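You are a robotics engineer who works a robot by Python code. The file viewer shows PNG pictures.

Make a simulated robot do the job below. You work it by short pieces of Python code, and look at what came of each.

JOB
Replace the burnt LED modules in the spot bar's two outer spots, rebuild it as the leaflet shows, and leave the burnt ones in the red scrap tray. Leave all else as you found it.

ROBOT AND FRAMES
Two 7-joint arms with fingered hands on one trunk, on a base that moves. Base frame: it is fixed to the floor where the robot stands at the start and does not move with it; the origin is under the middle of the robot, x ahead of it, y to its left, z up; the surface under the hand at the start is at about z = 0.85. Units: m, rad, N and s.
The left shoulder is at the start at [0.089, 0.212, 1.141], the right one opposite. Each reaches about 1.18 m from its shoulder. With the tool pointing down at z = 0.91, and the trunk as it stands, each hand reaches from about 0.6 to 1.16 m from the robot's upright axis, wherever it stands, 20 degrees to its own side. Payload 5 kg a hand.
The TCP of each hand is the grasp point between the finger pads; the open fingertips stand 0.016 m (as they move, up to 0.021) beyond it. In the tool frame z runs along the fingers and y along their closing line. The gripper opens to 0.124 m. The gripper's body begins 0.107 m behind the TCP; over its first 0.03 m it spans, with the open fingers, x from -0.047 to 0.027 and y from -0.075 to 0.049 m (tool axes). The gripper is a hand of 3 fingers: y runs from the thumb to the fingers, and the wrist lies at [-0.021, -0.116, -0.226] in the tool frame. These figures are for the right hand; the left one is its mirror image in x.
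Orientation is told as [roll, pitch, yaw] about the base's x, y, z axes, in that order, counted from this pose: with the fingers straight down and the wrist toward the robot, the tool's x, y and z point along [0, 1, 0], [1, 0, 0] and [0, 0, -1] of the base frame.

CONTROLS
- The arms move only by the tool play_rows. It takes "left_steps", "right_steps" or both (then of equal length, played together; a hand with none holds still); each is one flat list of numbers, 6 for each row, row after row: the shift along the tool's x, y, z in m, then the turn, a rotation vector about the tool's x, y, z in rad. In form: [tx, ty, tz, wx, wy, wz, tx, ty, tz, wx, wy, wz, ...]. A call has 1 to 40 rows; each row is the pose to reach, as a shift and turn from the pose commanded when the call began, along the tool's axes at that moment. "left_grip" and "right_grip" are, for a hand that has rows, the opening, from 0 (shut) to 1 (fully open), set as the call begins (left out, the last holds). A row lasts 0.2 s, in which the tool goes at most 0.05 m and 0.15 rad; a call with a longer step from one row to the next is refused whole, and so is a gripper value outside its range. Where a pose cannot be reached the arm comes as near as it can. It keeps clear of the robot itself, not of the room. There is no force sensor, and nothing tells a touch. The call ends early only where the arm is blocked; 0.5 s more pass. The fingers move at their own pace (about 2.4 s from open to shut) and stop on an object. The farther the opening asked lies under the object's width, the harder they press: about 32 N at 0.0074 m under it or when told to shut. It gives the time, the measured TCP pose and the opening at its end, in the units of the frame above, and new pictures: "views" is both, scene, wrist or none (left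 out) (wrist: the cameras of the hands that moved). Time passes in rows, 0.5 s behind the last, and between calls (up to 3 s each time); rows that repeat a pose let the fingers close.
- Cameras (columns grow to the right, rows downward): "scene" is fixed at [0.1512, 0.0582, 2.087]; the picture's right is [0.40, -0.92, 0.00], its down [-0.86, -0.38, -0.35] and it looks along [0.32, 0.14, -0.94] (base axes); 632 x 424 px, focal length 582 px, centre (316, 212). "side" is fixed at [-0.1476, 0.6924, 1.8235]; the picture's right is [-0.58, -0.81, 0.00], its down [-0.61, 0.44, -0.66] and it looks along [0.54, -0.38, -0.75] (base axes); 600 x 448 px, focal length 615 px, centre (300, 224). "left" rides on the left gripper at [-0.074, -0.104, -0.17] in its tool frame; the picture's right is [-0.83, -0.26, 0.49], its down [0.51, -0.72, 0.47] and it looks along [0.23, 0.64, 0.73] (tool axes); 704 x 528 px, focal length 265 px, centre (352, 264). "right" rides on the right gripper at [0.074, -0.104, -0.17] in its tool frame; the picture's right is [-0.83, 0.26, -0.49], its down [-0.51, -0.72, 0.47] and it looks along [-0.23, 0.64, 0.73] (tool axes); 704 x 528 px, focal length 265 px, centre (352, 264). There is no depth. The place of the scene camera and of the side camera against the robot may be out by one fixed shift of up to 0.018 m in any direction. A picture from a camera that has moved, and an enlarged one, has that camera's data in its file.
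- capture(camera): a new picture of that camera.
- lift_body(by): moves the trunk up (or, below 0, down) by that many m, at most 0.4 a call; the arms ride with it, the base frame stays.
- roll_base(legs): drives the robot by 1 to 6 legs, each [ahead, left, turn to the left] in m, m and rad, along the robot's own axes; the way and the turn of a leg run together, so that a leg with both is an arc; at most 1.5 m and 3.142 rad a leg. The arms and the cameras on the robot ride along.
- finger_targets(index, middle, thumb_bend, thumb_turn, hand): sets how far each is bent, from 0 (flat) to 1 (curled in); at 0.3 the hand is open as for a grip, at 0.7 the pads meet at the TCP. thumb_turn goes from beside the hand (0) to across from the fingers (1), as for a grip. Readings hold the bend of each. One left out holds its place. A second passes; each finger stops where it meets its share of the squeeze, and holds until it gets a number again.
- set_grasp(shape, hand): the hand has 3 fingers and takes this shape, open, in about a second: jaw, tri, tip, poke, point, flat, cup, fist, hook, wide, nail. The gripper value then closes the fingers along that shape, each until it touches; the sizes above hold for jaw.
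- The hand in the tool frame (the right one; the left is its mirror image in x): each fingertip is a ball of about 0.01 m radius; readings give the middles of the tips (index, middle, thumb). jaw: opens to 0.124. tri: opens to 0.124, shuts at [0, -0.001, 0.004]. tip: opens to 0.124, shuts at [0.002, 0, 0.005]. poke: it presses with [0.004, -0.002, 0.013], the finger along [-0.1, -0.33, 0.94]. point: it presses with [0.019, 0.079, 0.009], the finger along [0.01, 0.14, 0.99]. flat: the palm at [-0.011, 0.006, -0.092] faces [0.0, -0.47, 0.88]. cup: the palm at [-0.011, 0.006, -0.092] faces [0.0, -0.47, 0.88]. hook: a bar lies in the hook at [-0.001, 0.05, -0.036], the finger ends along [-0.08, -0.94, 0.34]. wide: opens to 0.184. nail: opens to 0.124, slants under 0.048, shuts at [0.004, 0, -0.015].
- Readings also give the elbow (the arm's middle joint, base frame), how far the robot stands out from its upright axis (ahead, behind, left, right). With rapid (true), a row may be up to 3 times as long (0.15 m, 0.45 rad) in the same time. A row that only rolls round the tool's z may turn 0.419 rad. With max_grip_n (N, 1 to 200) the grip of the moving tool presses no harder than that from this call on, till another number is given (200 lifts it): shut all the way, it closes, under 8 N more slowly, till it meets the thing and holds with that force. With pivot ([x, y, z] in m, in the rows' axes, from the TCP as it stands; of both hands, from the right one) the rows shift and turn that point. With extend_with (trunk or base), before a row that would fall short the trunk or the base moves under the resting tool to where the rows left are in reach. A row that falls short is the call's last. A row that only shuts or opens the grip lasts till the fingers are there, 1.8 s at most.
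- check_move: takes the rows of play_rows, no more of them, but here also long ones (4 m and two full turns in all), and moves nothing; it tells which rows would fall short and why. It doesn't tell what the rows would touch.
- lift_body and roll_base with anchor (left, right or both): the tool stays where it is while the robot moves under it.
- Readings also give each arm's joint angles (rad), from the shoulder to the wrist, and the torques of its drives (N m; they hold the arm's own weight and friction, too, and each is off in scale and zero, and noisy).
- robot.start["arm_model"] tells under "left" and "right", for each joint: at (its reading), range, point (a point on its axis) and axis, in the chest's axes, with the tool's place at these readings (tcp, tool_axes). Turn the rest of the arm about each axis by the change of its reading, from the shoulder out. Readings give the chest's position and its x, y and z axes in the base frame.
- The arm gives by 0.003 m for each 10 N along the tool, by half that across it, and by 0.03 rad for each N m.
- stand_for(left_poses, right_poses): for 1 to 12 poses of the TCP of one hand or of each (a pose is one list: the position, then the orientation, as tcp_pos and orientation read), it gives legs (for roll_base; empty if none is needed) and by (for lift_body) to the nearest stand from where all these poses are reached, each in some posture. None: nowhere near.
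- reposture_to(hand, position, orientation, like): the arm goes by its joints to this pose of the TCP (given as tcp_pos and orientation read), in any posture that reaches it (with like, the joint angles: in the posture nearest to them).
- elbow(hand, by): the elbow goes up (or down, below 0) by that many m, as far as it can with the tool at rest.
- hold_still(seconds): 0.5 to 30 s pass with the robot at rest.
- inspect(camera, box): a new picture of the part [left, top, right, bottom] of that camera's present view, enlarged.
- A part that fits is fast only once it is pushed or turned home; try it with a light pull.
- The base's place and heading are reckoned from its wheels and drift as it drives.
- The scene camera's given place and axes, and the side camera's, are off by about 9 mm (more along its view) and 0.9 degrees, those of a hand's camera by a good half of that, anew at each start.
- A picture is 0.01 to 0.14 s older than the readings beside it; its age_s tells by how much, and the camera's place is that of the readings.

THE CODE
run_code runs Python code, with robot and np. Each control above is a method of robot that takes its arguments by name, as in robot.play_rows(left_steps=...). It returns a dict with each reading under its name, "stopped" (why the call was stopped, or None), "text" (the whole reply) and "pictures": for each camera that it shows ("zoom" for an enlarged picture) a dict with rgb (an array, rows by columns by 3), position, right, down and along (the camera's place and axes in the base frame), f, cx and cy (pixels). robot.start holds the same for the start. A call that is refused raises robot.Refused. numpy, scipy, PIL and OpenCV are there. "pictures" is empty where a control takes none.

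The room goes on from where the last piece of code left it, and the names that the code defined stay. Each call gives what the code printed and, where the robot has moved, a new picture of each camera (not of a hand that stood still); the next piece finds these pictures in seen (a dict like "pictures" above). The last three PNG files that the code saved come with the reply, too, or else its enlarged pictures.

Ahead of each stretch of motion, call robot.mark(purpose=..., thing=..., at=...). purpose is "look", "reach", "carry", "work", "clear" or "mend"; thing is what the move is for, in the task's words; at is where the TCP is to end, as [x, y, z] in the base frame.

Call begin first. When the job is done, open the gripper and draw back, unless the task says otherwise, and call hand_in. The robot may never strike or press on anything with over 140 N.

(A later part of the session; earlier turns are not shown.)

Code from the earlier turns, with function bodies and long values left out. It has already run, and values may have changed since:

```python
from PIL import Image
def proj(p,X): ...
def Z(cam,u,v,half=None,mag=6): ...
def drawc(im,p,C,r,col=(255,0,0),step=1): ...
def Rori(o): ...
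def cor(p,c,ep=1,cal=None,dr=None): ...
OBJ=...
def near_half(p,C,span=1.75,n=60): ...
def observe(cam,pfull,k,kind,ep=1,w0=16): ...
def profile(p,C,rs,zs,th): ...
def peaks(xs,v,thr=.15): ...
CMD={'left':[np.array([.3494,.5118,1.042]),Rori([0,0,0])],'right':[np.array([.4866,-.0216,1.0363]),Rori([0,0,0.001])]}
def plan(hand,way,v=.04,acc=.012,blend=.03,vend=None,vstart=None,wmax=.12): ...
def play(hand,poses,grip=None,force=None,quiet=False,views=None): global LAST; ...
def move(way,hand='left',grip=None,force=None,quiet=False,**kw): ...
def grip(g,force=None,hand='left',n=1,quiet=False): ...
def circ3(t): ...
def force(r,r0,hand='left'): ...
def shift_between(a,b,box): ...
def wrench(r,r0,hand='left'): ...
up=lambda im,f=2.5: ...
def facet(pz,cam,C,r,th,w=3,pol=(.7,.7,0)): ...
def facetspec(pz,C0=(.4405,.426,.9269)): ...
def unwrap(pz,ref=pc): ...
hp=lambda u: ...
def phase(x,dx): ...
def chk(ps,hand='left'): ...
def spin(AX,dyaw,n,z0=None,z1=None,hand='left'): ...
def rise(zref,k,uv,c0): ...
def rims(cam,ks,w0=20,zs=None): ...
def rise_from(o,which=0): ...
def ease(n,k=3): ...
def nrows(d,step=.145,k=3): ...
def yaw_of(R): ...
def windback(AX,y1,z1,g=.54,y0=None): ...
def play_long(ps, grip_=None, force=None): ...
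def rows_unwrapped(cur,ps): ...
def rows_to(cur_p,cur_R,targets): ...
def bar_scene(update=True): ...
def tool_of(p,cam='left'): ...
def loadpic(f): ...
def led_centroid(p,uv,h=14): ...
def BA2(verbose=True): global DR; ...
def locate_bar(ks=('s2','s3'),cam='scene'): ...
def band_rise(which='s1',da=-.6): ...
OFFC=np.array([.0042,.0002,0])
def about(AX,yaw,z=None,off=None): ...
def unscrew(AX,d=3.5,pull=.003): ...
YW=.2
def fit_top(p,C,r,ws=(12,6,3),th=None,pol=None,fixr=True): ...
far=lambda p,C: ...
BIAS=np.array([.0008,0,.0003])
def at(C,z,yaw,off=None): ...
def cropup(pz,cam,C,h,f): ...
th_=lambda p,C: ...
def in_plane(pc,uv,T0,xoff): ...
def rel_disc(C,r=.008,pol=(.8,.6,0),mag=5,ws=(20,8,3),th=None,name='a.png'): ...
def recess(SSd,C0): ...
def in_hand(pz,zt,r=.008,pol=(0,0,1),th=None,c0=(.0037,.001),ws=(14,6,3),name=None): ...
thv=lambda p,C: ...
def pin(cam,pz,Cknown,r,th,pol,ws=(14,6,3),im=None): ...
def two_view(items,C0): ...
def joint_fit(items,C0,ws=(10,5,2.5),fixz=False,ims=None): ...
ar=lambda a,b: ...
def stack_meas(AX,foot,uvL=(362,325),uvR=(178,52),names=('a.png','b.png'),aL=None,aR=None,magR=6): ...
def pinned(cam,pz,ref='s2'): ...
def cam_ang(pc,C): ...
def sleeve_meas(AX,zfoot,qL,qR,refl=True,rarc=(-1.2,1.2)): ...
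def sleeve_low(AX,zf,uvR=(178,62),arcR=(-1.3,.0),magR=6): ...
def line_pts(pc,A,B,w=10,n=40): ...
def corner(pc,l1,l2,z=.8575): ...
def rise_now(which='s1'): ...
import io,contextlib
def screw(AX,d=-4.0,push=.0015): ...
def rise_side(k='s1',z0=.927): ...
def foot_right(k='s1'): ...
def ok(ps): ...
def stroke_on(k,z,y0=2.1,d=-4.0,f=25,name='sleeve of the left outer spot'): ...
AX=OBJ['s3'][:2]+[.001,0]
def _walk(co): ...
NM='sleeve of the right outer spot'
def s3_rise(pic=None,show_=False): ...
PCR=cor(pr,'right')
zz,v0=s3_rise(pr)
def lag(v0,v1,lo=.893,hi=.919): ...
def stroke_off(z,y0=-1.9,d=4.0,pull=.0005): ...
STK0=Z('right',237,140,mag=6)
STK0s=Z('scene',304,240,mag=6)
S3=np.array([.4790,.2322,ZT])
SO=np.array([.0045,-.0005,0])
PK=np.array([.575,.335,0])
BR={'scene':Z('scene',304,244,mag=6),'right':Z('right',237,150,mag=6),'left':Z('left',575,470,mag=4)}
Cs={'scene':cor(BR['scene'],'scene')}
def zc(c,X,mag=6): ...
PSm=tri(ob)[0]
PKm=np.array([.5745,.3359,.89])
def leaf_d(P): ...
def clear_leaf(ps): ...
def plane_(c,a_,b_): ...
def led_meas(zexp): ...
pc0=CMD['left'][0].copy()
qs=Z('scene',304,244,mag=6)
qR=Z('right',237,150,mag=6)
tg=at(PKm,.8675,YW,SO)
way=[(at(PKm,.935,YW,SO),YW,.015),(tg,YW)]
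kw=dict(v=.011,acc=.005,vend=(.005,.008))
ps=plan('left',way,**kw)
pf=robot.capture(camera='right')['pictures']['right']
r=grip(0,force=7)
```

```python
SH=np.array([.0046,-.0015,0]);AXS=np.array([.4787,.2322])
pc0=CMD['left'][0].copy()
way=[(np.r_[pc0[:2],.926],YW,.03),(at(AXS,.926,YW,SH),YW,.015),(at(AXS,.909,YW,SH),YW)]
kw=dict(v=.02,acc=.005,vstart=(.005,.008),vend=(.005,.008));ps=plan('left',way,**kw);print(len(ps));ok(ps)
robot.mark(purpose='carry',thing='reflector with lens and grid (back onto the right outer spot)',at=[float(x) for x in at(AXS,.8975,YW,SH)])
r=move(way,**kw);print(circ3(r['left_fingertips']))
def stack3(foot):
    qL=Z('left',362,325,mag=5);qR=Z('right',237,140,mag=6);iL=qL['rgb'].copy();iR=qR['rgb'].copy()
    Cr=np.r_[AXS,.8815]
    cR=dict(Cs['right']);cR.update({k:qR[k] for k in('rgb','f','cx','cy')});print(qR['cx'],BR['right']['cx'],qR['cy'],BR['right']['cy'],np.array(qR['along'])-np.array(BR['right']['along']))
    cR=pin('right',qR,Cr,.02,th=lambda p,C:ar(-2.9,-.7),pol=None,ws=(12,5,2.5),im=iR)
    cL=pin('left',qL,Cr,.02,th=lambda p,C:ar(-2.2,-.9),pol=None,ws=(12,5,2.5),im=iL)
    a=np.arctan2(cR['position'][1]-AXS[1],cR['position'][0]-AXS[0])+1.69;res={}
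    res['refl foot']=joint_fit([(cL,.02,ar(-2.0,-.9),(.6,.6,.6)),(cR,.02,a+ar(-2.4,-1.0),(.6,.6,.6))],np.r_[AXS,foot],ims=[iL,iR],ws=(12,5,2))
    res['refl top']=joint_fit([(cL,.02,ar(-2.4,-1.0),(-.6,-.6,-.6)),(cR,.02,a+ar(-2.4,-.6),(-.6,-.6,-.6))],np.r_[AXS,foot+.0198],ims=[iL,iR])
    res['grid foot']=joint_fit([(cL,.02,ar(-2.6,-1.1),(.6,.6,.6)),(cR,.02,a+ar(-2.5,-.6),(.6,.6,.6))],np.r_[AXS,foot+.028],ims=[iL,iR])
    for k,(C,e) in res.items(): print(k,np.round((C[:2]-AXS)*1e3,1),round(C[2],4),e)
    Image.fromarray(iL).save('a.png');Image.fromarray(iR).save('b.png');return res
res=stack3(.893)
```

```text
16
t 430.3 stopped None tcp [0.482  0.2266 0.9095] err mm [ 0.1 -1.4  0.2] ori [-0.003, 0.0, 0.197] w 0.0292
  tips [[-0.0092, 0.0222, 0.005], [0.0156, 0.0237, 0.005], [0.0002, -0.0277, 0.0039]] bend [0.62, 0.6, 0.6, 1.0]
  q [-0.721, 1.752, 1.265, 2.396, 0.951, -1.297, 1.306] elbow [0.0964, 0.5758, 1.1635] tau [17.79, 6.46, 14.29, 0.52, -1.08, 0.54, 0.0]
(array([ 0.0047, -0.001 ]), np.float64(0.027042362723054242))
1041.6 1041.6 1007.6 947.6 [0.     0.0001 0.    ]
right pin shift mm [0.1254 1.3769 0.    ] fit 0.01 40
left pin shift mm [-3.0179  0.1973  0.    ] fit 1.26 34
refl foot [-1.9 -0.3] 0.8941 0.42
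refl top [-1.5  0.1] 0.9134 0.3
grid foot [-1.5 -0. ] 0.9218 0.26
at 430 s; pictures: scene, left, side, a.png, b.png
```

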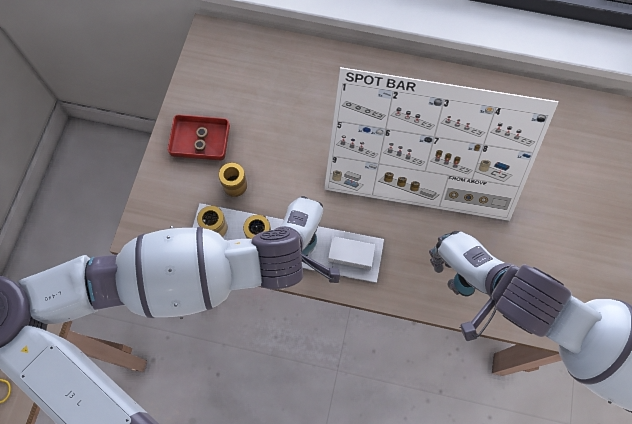

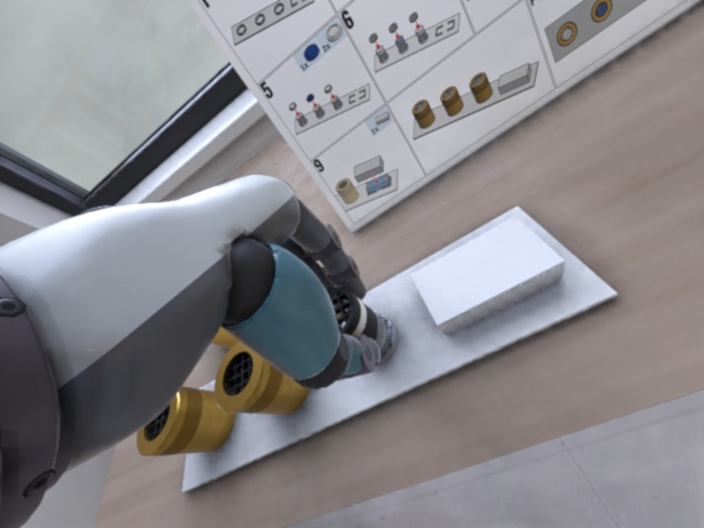

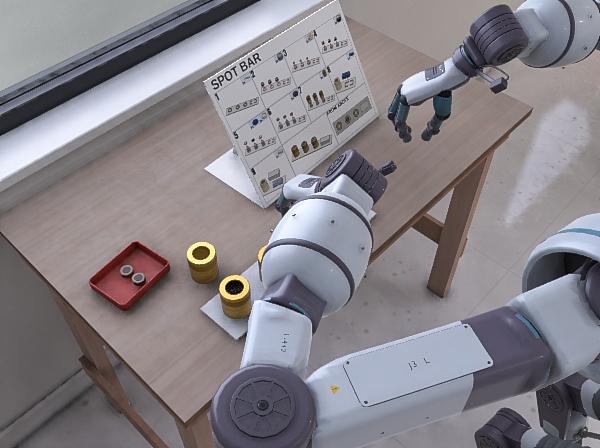

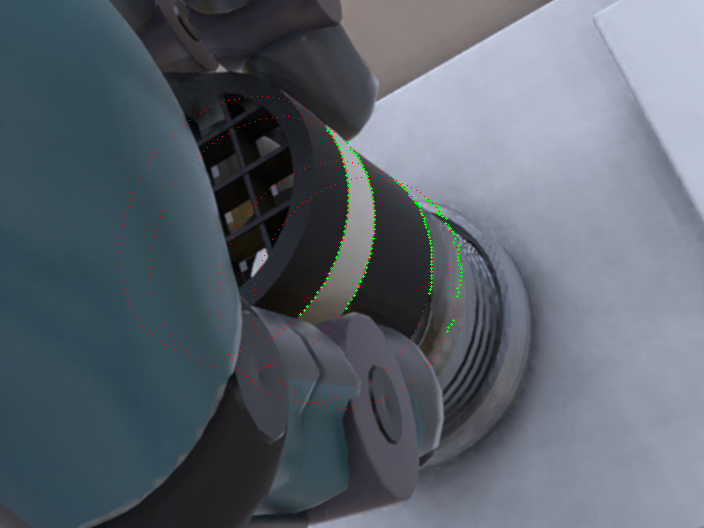

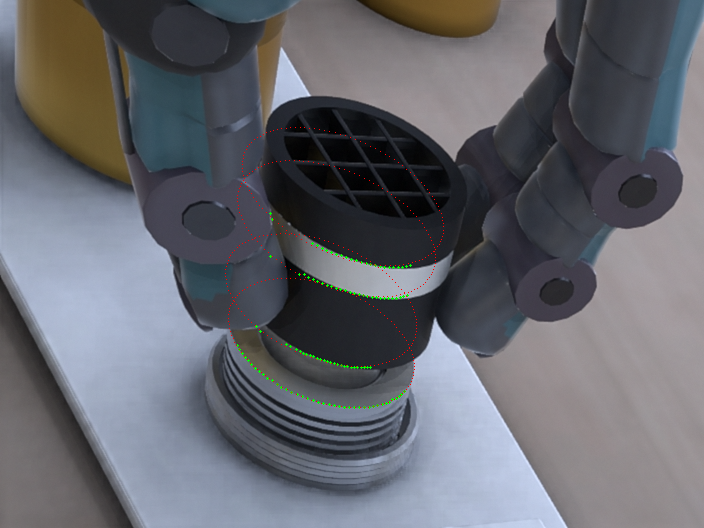

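```python
def stack3(foot):
    qL=Z('left',362,325,mag=5);qR=Z('right',237,140,mag=6);iL=qL['rgb'].copy();iR=qR['rgb'].copy()
    cR=cor(qR,'right');cR['position']=PR_POS.copy()
    with contextlib.redirect_stdout(io.StringIO()): cL=pinned('left',qL)
    print('left shift',(cL['position']-cor(qL,'left')['position'])*1e3)
    a=np.arctan2(cR['position'][1]-AXS[1],cR['position'][0]-AXS[0]);res={}
    for nm,dz,thL,pol in(('refl foot',0,ar(-2.0,-.9),.6),('refl top',.0198,ar(-2.4,-1.0),-.6),('grid foot',.028,ar(-2.6,-1.1),.6)):
        itR=(cR,.02,a+ar(-.6,1.3),(pol,)*3)
        res[nm]=joint_fit([(cL,.02,thL,(pol,)*3),itR],np.r_[AXS,foot+dz],ims=[iL,iR],ws=(12,5,2))
        C,e=res[nm];print(nm,np.round((C[:2]-AXS)*1e3,1),round(C[2],4),e)
    drawc(iL,cL,np.r_[AXS,.8815],.02);drawc(iR,cR,np.r_[AXS,.8815],.02)
    Image.fromarray(iL).save('a.png');Image.fromarray(iR).save('b.png');return res
qR=Z('right',237,140,mag=6);PR_POS=pin('right',qR,np.r_[AXS,.8815],.02,th=lambda p,C:ar(-2.9,-.7),pol=None,ws=(12,5,2.5))['position']
res=stack3(.8938)
```

```text
right pin shift mm [0.1257 1.3669 0.    ] fit 0.02 40
left shift [-0.0847  0.8228  0.    ]
refl foot [1.7 0.9] 0.8924 0.21
refl top [1.9 1.2] 0.9124 0.25
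grid foot [2.  1.2] 0.9206 0.25
at 430 s; pictures: a.png, b.png
```

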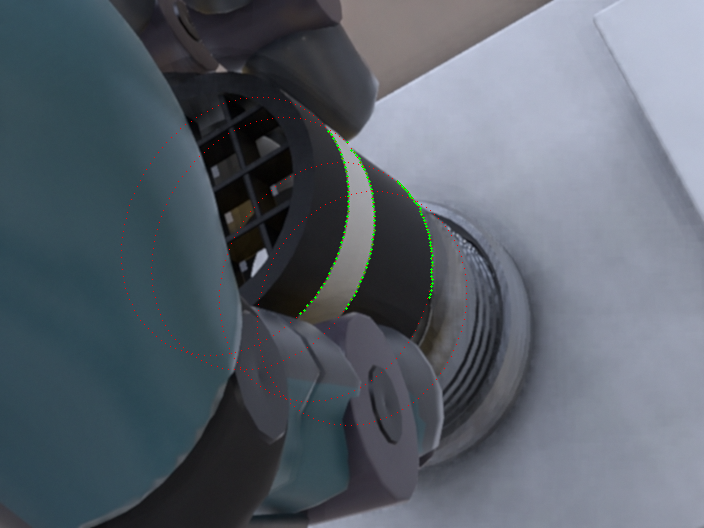

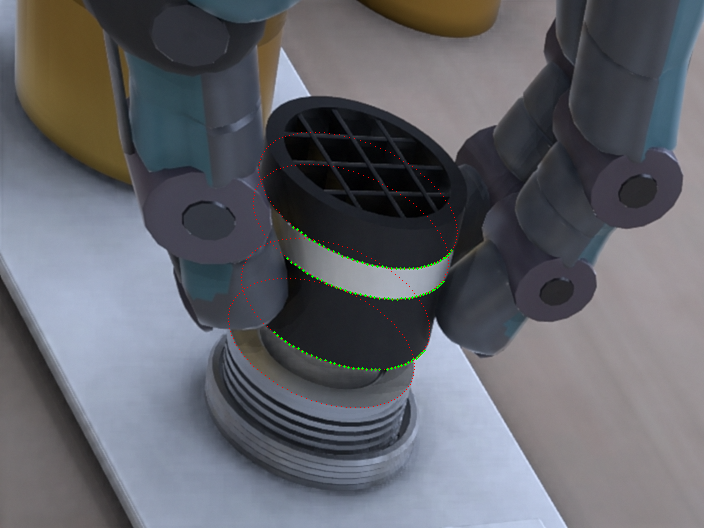

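```python
pc0=CMD['left'][0].copy();Rc=CMD['left'][1];dxy=np.array([-.0016,-.0004,0])
r=play('left',[(pc0+dxy*min(1,(i+1)/2)-[0,0,dz],Rc) for i,dz in enumerate((.001,.003,.0055,.008,.0098,.0112))])
res=stack3(.8817)
```

```text
t 431.9 stopped None tcp [0.4799 0.2274 0.8985] err mm [-0.4 -0.2  0.4] ori [-0.003, 0.0, 0.197] w 0.0293
  tips [[-0.0092, 0.0222, 0.005], [0.0156, 0.0237, 0.005], [0.0002, -0.0277, 0.0039]] bend [0.62, 0.6, 0.6, 1.0]
  q [-0.733, 1.749, 1.246, 2.402, 0.923, -1.285, 1.321] elbow [0.0987, 0.5769, 1.1615] tau [17.37, 7.04, 13.26, 0.95, -0.72, 0.32, -0.02]
left shift [-0.1836  1.709   0.    ]
refl foot [0.1 0.7] 0.8809 0.28
refl top [-0.4  0.8] 0.9009 0.26
grid foot [-0.2  0.6] 0.9092 0.26
at 432 s; pictures: scene, left, side, a.png, b.png
```

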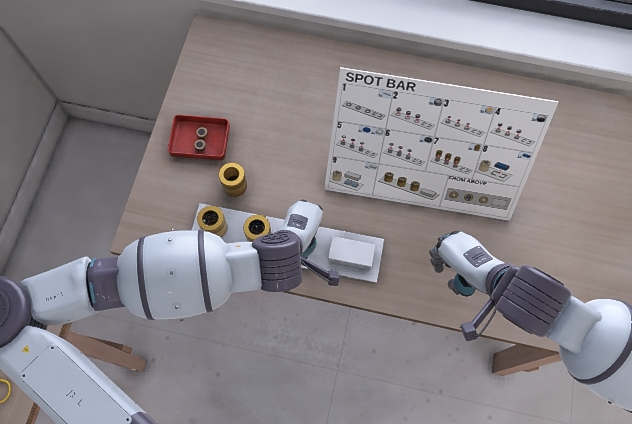

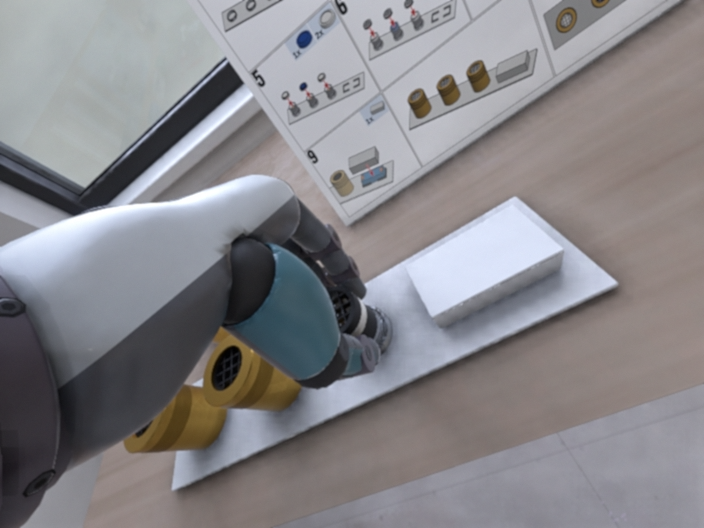

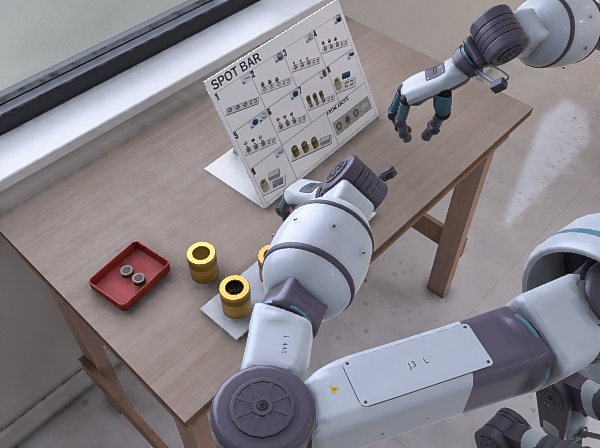

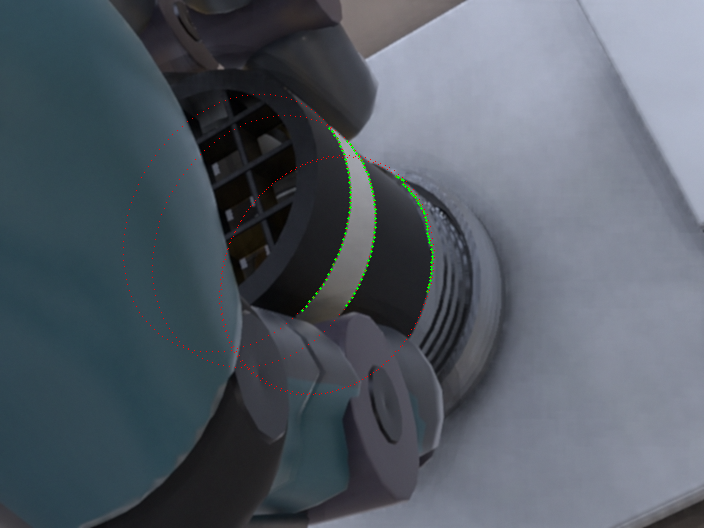

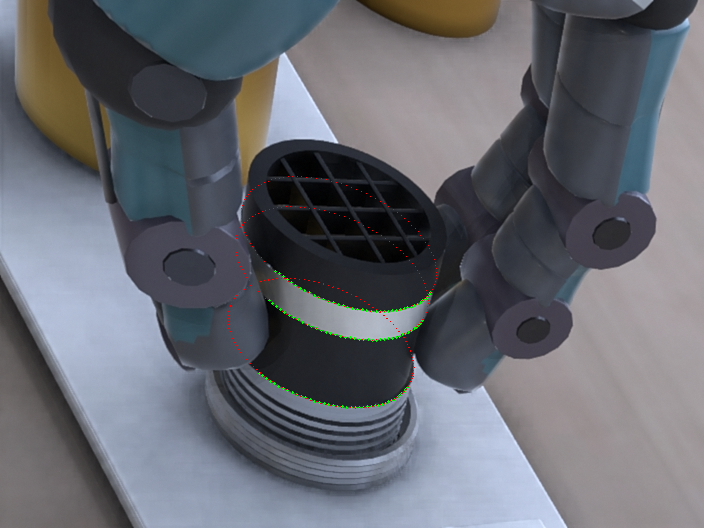

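```python
robot.mark(purpose='clear',thing='reflector with lens and grid of the right outer spot',at=[float(AXS[0]),float(AXS[1]),.965])
r=grip(.56,force=15,quiet=True);print(r['left_gripper_width'])
pc0=CMD['left'][0].copy();YS=1.1
way=[(np.r_[pc0[:2],.968],YW,.022),(at(PSm,.965,YS),YS,.025),(at(PSm,.9015,YS),YS)]
kw=dict(v=.04,acc=.01,vstart=(.012,.03),vend=(.01,.02));ps=plan('left',way,**kw);print(len(ps));ok(ps)
robot.mark(purpose='reach',thing=NM,at=[float(x) for x in way[-1][0]])
r=move(way,**kw);RF=r
q1=Z('right',237,140,mag=6);q2=Z('scene',304,240,mag=6);q3=Z('side',309,238,mag=6)
Image.fromarray(np.hstack([STK0['rgb'][100:520,170:490],q1['rgb'][100:520,170:490]])).save('a.png')
Image.fromarray(np.hstack([STK0s['rgb'][110:330,220:410],q2['rgb'][110:330,220:410]])).resize((760,440),Image.BICUBIC).save('b.png')
Image.fromarray(Z('left',362,325,mag=4)['rgb']).save('c.png')
a=fit_top(cor(q2,'scene'),np.r_[OBJ['s3'][:2],.9203],.02,ws=(10,5,3),pol=(.6,.6,.6),th=lambda p,C:near_half(p,C,1.5)+np.pi);print('grid top',a[:3])
```

```text
0.067
19
t 437.8 stopped None tcp [0.5525 0.4324 0.9008] err mm [-0.1 -0.4 -1. ] ori [0.0, 0.003, 1.1] w 0.0671
  tips [[-0.01, 0.0447, 0.0052], [0.0168, 0.0435, 0.0052], [-0.0001, -0.0465, 0.0032]] bend [0.48, 0.48, 0.49, 1.0]
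  q [-0.726, 1.773, 1.251, 2.019, 0.956, -1.607, 1.756] elbow [0.1074, 0.5762, 1.1603] tau [22.23, 8.11, 16.54, 0.49, -1.2, -0.01, 0.05]
grid top (array([0.4781, 0.2322, 0.9203]), 0.02, np.float64(0.2336850386498237))
at 438 s; pictures: scene, left, side, a.png, b.png, c.png
```

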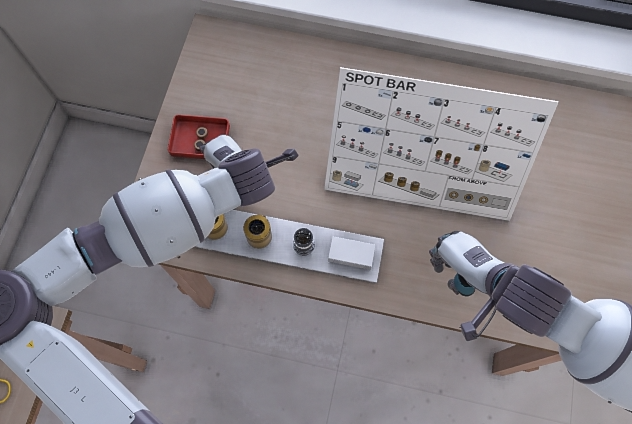

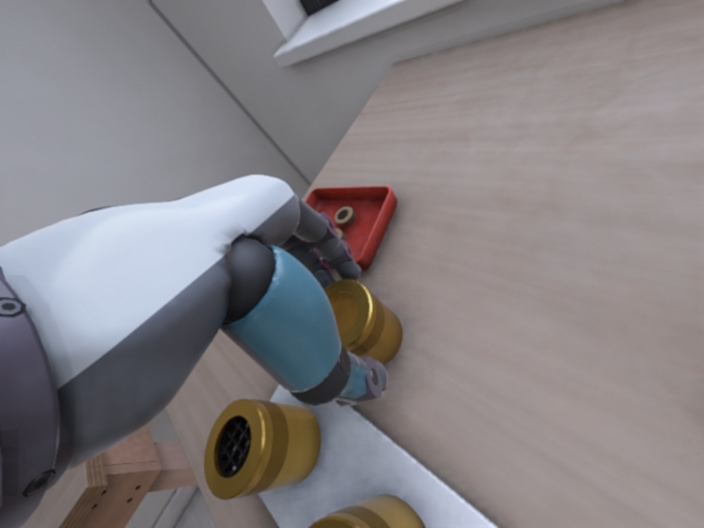

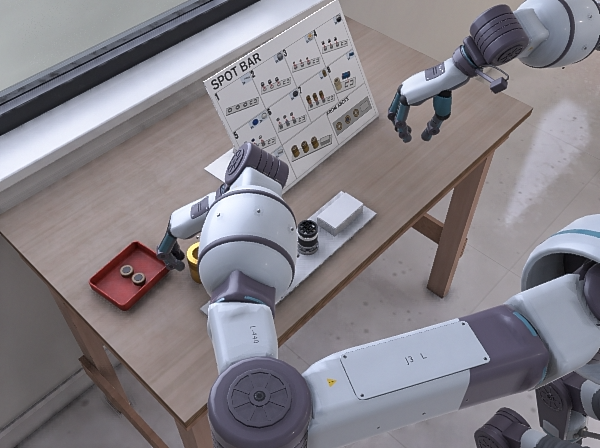

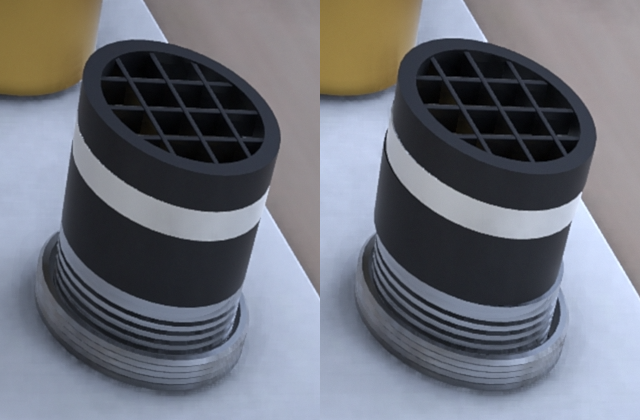

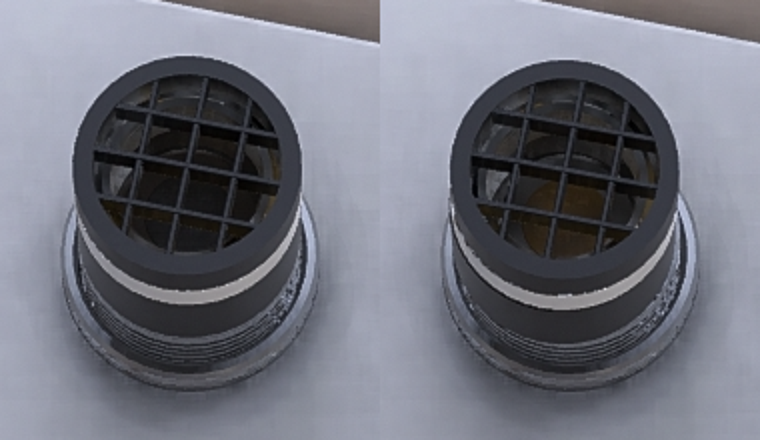

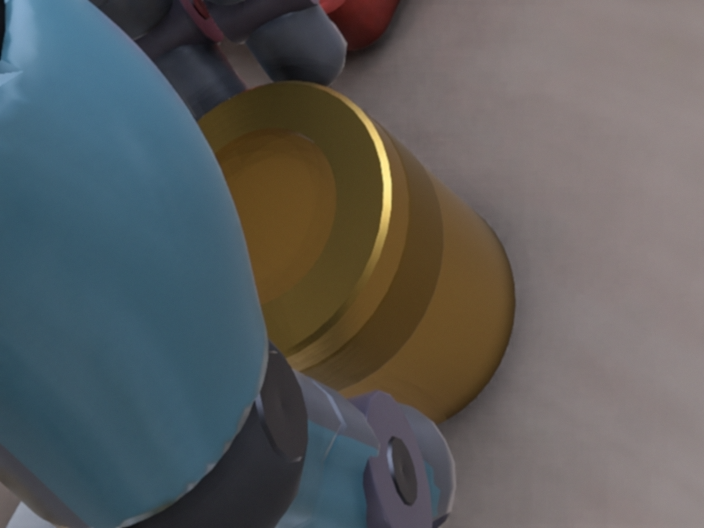

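```python
def stack_fixed(qr,qs,qd=None):
    cR=cor(qr,'right');cR['position']=PR_POS.copy();cs_=cor(qs,'scene')
    aR=np.arctan2(cR['position'][1]-AXS[1],cR['position'][0]-AXS[0]);aS=np.arctan2(cs_['position'][1]-AXS[1],cs_['position'][0]-AXS[0])
    for nm,z_,pol in(('refl foot',.8817,.6),('refl top',.9017,-.6),('grid foot',.9098,.6)):
        C,e=joint_fit([(cR,.02,aR+ar(-1.25,1.25),(pol,)*3),(cs_,.02,aS+ar(-1.0,1.0),(pol,)*3)],np.r_[AXS,z_],ws=(8,4,2));print(nm,np.round((C[:2]-AXS)*1e3,1),round(C[2],4),e)
print('before');stack_fixed(STK0,STK0s);print('now');stack_fixed(q1,q2)
```

```text
before
refl foot [0.6 0.1] 0.8815 0.12
refl top [0.7 0.1] 0.9013 0.02
grid foot [0.8 0.1] 0.9096 0.02
now
refl foot [-0.8  0.6] 0.8813 0.27
refl top [-0.5  0.4] 0.9015 0.01
grid foot [-0.3  0.3] 0.9096 0.25
at 438 s; pictures: none, as the robot has not moved
```

```python
r=grip(0,force=25,quiet=True);cc,rr=circ3(r['left_fingertips']);print(cc,rr,r['left_fingertips'],r['left_tcp_pos']);RG=r
SLO=np.r_[Rori([0,0,YS])[:2,:2].T@(PSm[:2]+BIAS[:2]-CMD['left'][0][:2]),0];print(SLO,OFFC)
pc0=CMD['left'][0].copy()
way=[(np.r_[pc0[:2],.992],YS,.03),(at(S3,.99,2.1),2.1,.01),(at(S3,.978,2.1),2.1)]
kw=dict(v=.035,acc=.008,vend=(.006,.006));ps=plan('left',way,**kw);print(len(ps),clear_leaf(ps),chk(ps))
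full=ps[1::2]+[ps[-1]]+[about(np.r_[AX,0],y,.914) for y in np.linspace(2.1,-1.9,21)]
print(len(full),chk(full))
```

```text
[0.0044 0.0003] 0.0342461441353156 [[-0.0092, 0.0317, 0.0046], [0.0152, 0.0328, 0.005], [-0.0005, -0.0336, 0.0033]] [0.5526, 0.4324, 0.9012]
[0.0042 0.0002 0.    ] [0.0042 0.0002 0.    ]
18 (0.126, 0, 11) every row is in reach
left fingertips at the last pose, as now bent (base frame): [[0.475, 0.265, 0.973], [0.452, 0.254, 0.973], [0.5, 0.205, 0.975]]
31 every row is in reach
left fingertips at the last pose, as now bent (base frame): [[0.457, 0.207, 0.909], [0.48, 0.197, 0.909], [0.487, 0.266, 0.911]]
at 440 s; pictures: scene, left, side
```

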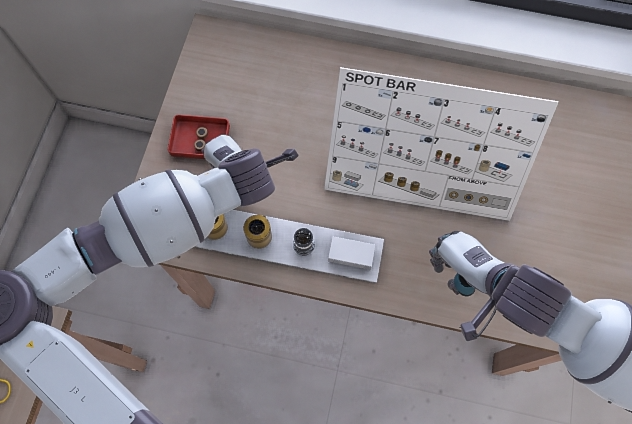

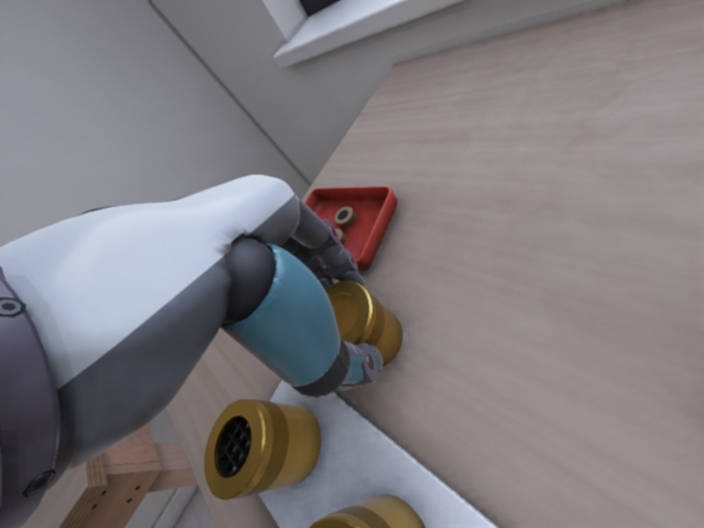

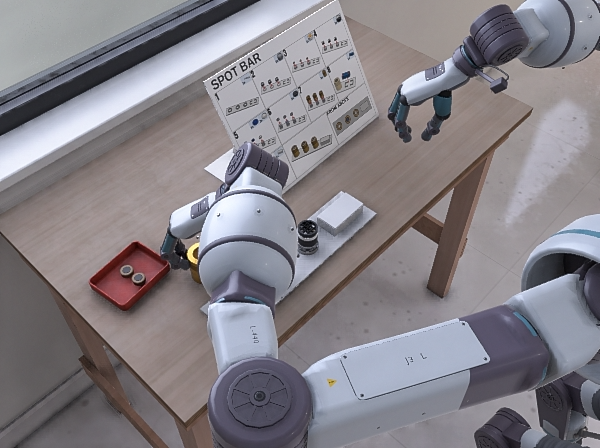

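```python
robot.mark(purpose='carry',thing=NM+' (back over the stack)',at=[float(x) for x in at(S3,.9145,2.1)])
r=move(way,**kw);RF=r;print(circ3(r['left_fingertips']))
def sleeve3(foot,uvR=None):
    pf=robot.capture(camera='right')['pictures']['right'];c0=cor(pf,'right')
    qR=Z('right',*proj(c0,np.r_[S3[:2],foot+.015]),mag=4.5);cR=cor(qR,'right');cR['position']=PR_POS.copy();iR=qR['rgb'].copy()
    pf=robot.capture(camera='side')['pictures']['side'];c0=cor(pf,'side')
    qD=Z('side',*proj(c0,np.r_[S3[:2],foot+.015]),mag=6);cD_=cor(qD,'side');iD=qD['rgb'].copy()
    qL=Z('left',370,325,mag=4);iL=qL['rgb'].copy()
    with contextlib.redirect_stdout(io.StringIO()): cL=pinned('left',qL,ref='s1')
    print('left shift',(cL['position']-cor(qL,'left')['position'])*1e3)
    for c_,i_ in((cR,iR),(cD_,iD),(cL,iL)):
        for z_ in(foot,foot+.0632): drawc(i_,c_,np.r_[S3[:2],z_],.028)
    Image.fromarray(iR).save('a.png');Image.fromarray(iD).save('b.png');Image.fromarray(iL).save('c.png')
    return cR,cD_,cL
cR,cD_,cL=sleeve3(.9281)
```

```text
t 444.3 stopped None tcp [0.4815 0.235  0.9783] err mm [-2.   0.9  0. ] ori [0.002, -0.003, 2.097] w 0.0439
  tips [[-0.0095, 0.0303, 0.0049], [0.0152, 0.0328, 0.005], [-0.0005, -0.0336, 0.0033]] bend [0.56, 0.55, 0.57, 1.0]
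  q [-0.148, 2.423, 0.623, 2.028, 1.939, -1.716, 3.007] elbow [0.2499, 0.4121, 1.4016] tau [29.01, 12.52, 12.14, -5.65, -0.23, -1.25, -0.02]
(array([ 0.0061, -0.0001]), np.float64(0.03414146177028917))
left shift [-1.7937 -2.5969  0.    ]
at 444 s; pictures: scene, left, side, a.png, b.png, c.png
```

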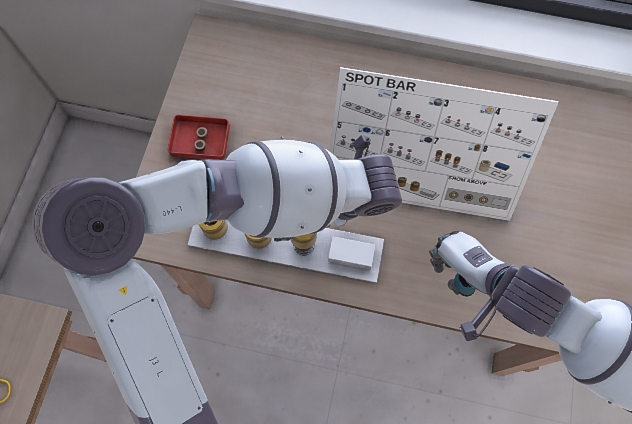

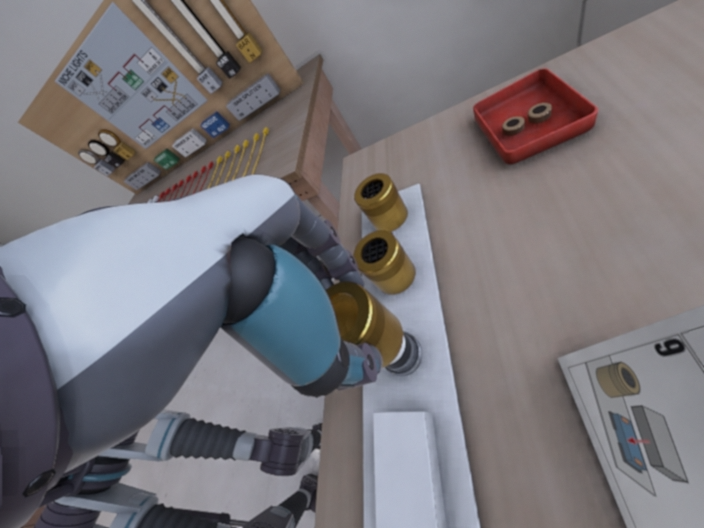

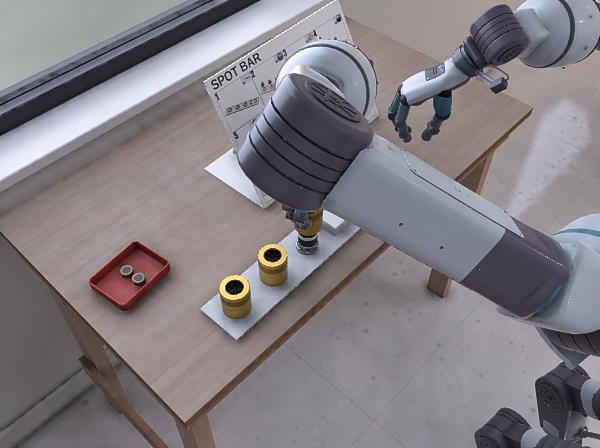

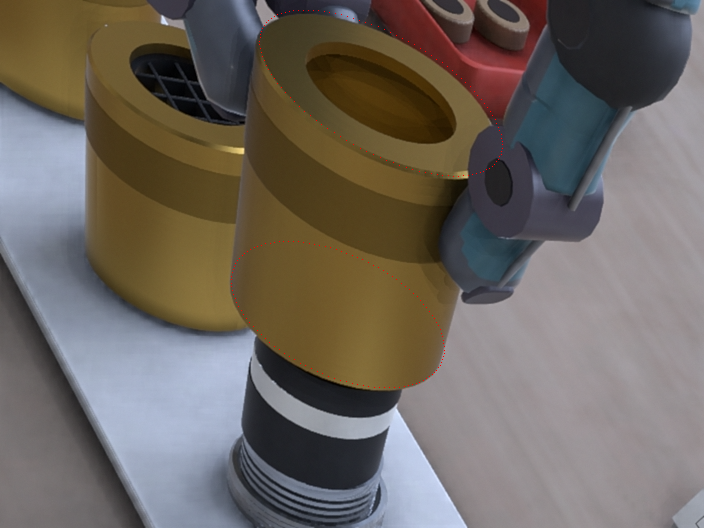

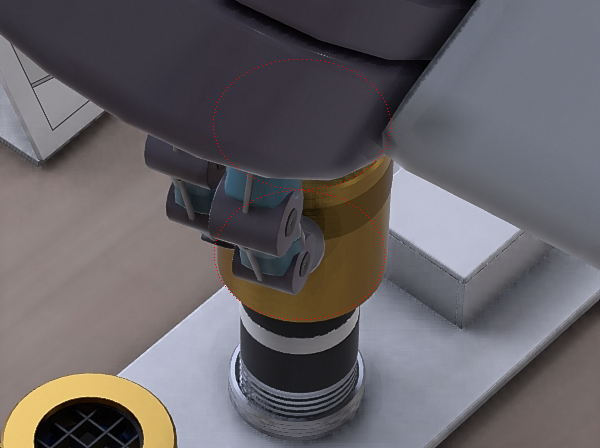

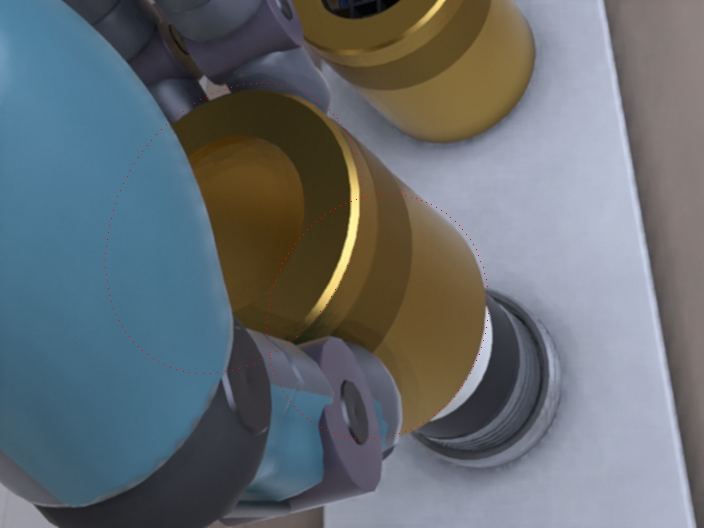

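```python
r=move([(at(S3,.9227,2.1),2.1)],v=.011,acc=.004,vend=(.005,.006));RF=r
cR,cD_,cL=sleeve3(.8728)
def foot_fit(cR,cD_,foot):
    aR=np.arctan2(cR['position'][1]-S3[1],cR['position'][0]-S3[0]);aD=np.arctan2(cD_['position'][1]-S3[1],cD_['position'][0]-S3[0])
    C,e=joint_fit([(cR,.0277,aR+ar(-1.3,1.3),(-.7,0,.7)),(cD_,.0277,aD+ar(-1.3,1.3),(-.7,0,.7))],np.r_[S3[:2],foot],ws=(8,4,2));print('foot off mm',np.round((C[:2]-S3[:2])*1e3,1),round(C[2],4),e);return C
Cf=foot_fit(cR,cD_,.8728)
```

```text
t 446.9 stopped None tcp [0.483  0.2336 0.923 ] err mm [-0.5 -0.5  0. ] ori [0.002, -0.003, 2.097] w 0.0439
  tips [[-0.0095, 0.0303, 0.0049], [0.0152, 0.0328, 0.005], [-0.0005, -0.0336, 0.0033]] bend [0.56, 0.55, 0.57, 1.0]
  q [-0.15, 2.541, 0.468, 2.039, 1.96, -1.515, 3.007] elbow [0.2726, 0.3694, 1.4211] tau [30.12, 9.85, 9.93, -5.69, -0.31, -1.39, 0.01]
left shift [-1.6256 -2.4232  0.    ]
foot off mm [-0.8 -1.6] 0.8719 0.03
at 447 s; pictures: scene, left, side, a.png, b.png, c.png
```

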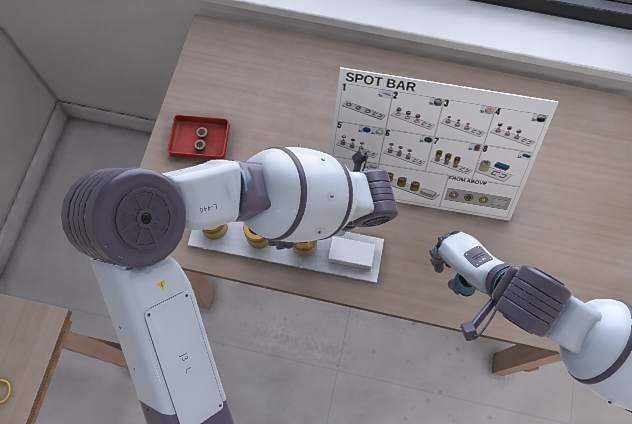

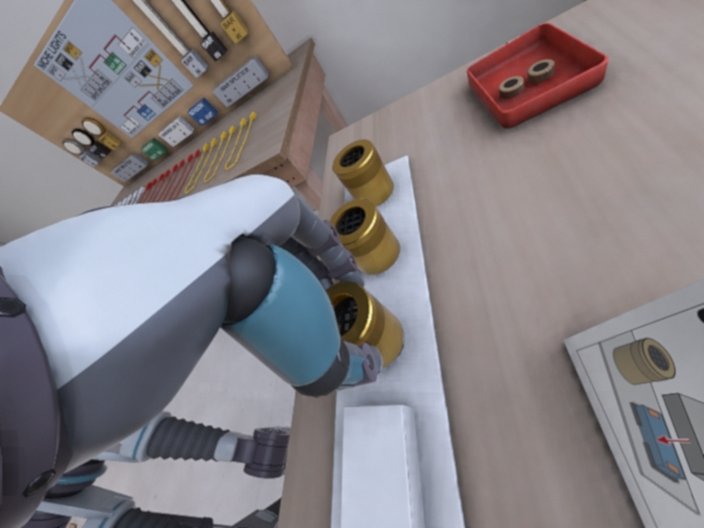

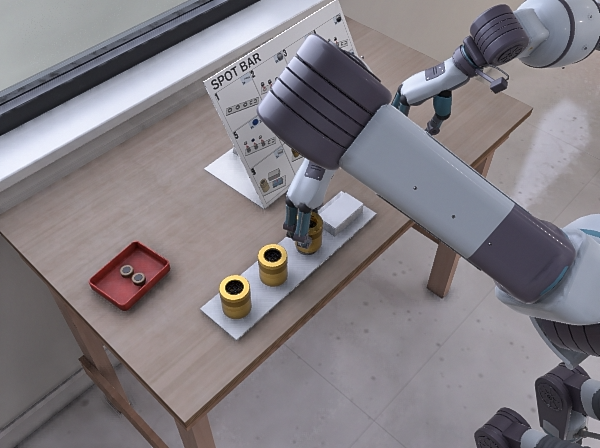

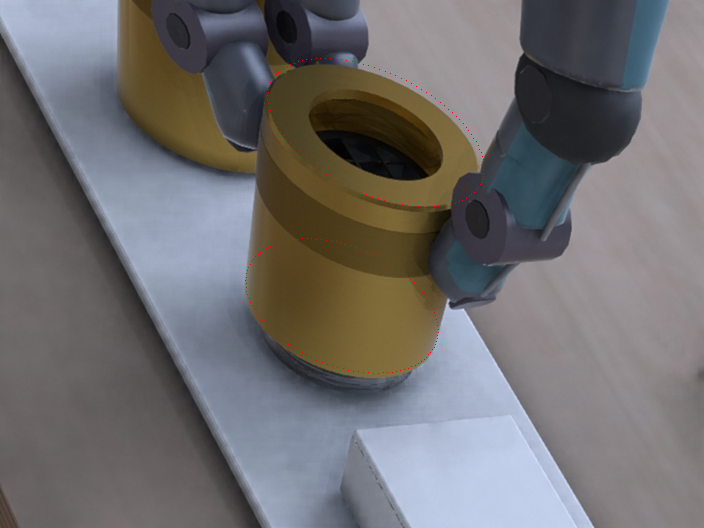

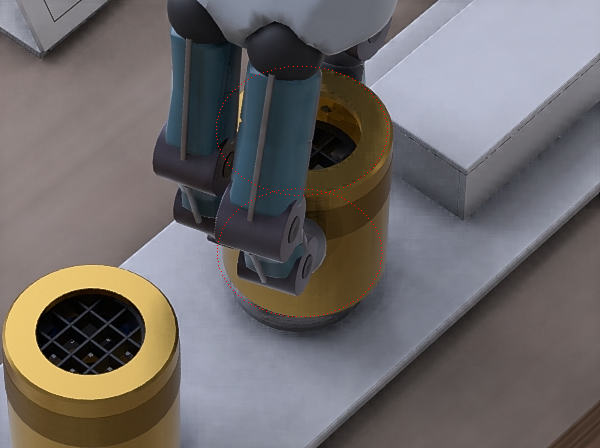

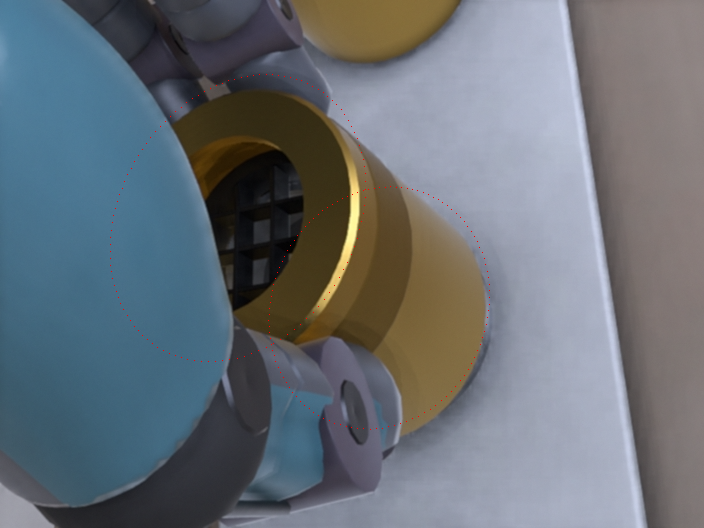

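```python
pc0=CMD['left'][0].copy();Rc=CMD['left'][1];dxy=np.array([.0008,.0014,0])
r=play('left',[(pc0+dxy*min(1,(i+1)/2)-[0,0,dz],Rc) for i,dz in enumerate((.001,.003,.0055,.0072,.0085))])
print('force',np.round(force(r,RF),1))
cR,cD_,cL=sleeve3(.8658);Cf=foot_fit(cR,cD_,.8658)
def s3_rise(pic=None):
    pf=robot.capture(camera='right')['pictures']['right'] if pic is None else pic
    pc=dict(PCR);pc['rgb']=pf['rgb'];C=np.array([.4791,.2322,.9238]);a=cam_ang(pc,C);zs_=np.arange(.850,.925,.0001)
    return zs_,profile(pc,C,0*zs_+.028,zs_,a-.35+np.linspace(-.2,.2,21))
zz,v1=s3_rise();print('rise mm',lag(v0,v1),peaks(zz,v1,.7))
```

```text
t 448.1 stopped None tcp [0.4828 0.2354 0.9158] err mm [-1.5 -0.1  1.3] ori [0.002, -0.003, 2.099] w 0.0437
  tips [[-0.0095, 0.0303, 0.0049], [0.0146, 0.0322, 0.0056], [-0.0005, -0.0336, 0.0033]] bend [0.57, 0.55, 0.57, 1.0]
  q [-0.161, 2.55, 0.454, 2.033, 1.957, -1.496, 3.007] elbow [0.2774, 0.3656, 1.417] tau [29.27, 10.07, 9.12, -4.9, -0.01, -0.93, -0.09]
force [-0.4 -1.  -2.5]
left shift [-1.0199 -2.1269  0.    ]
foot off mm [0.4 0.1] 0.8652 0.25
rise mm 6.0 [(0.8603, 1.4), (0.8607, 1.4), (0.9034, 1.0), (0.9192, 1.1)]
at 448 s; pictures: scene, left, side, a.png, b.png, c.png
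```

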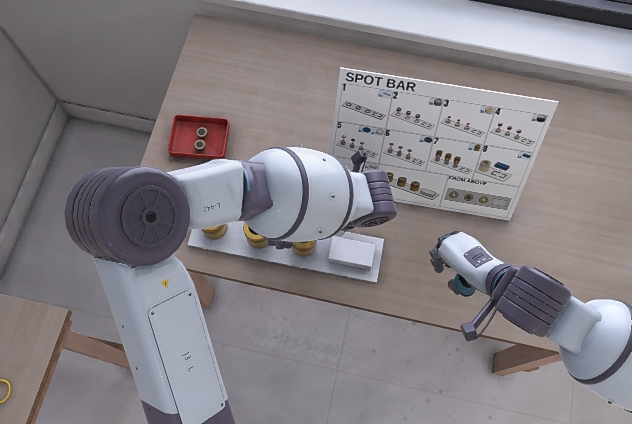

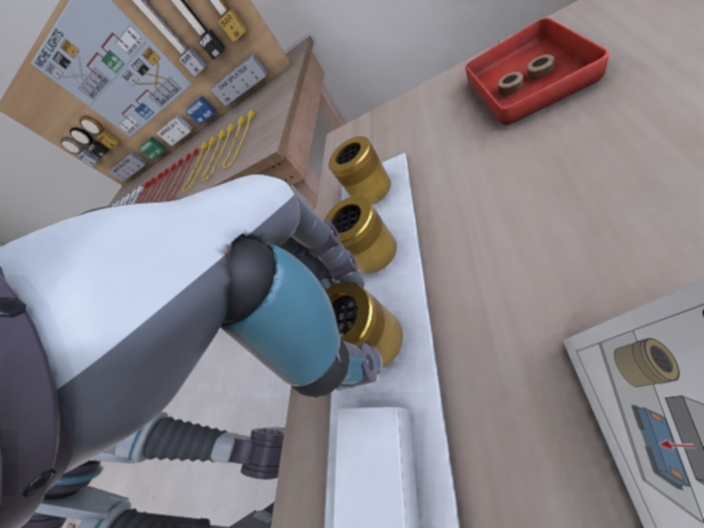

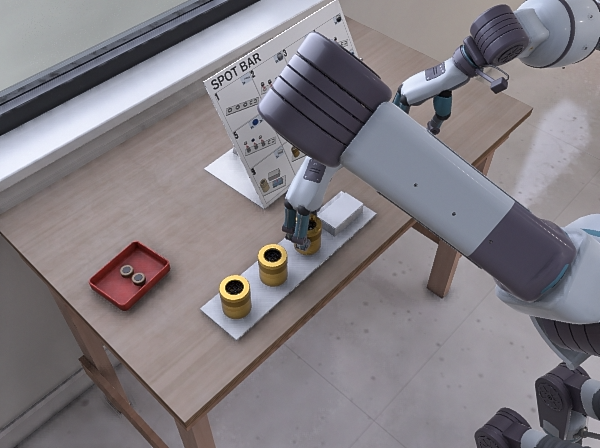

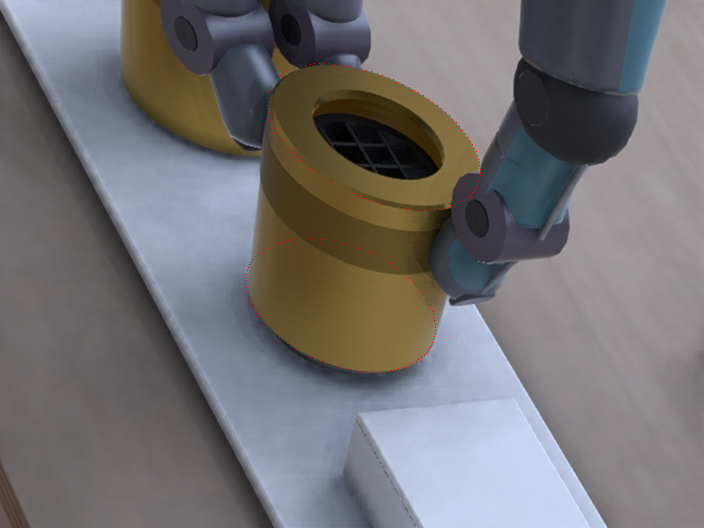

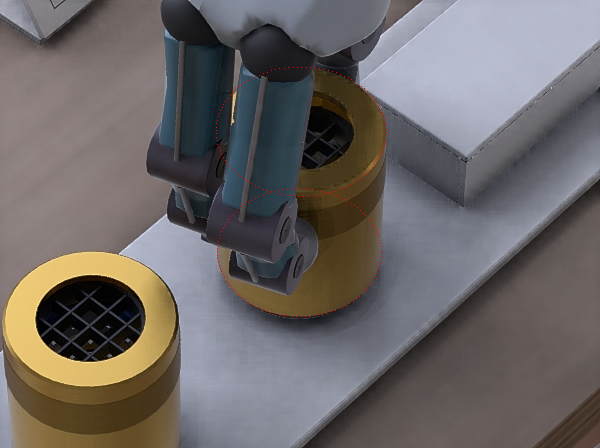

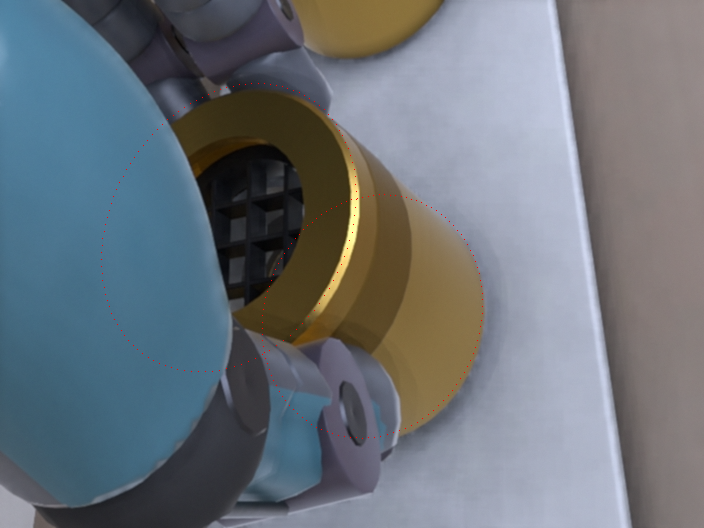

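```python
robot.mark(purpose='work',thing=NM+' (screw on)',at=[float(AX[0]),float(AX[1]),.9125])
ps=screw(np.array([.4802,.2328]),-4.0,push=.001);ok(ps)
r=play('left',ps);print(circ3(r['left_fingertips']))
zz,v1=s3_rise();print('rise mm',lag(v0,v1),peaks(zz,v1,.7))
Image.fromarray(Z('right',237,140,mag=6)['rgb']).save('a.png')
with contextlib.redirect_stdout(io.StringIO()): o=observe('scene',robot.capture(camera='scene')['pictures']['scene'],'s2','in',w0=12)
print('s2',o['C'])
```

```text
t 454.4 stopped None tcp [0.4748 0.2355 0.9144] err mm [-0.6  1.4  2.2] ori [0.008, 0.0, -1.893] w 0.0444
  tips [[-0.0095, 0.0303, 0.0049], [0.0146, 0.0322, 0.0056], [-0.0005, -0.0336, 0.0033]] bend [0.57, 0.55, 0.57, 1.0]
  q [-0.253, 1.993, 0.644, 1.894, 2.454, -1.169, -1.56] elbow [0.1535, 0.5397, 1.265] tau [22.92, 18.27, 14.05, -2.9, 0.39, 0.62, -0.16]
(array([ 0.005 , -0.0002]), np.float64(0.03381859965497148))
rise mm 4.5 [(0.8602, 1.2), (0.8607, 1.2), (0.8611, 1.2)]
s2 [0.4579 0.3298 0.9238]
at 454 s; pictures: scene, left, side, a.png
```

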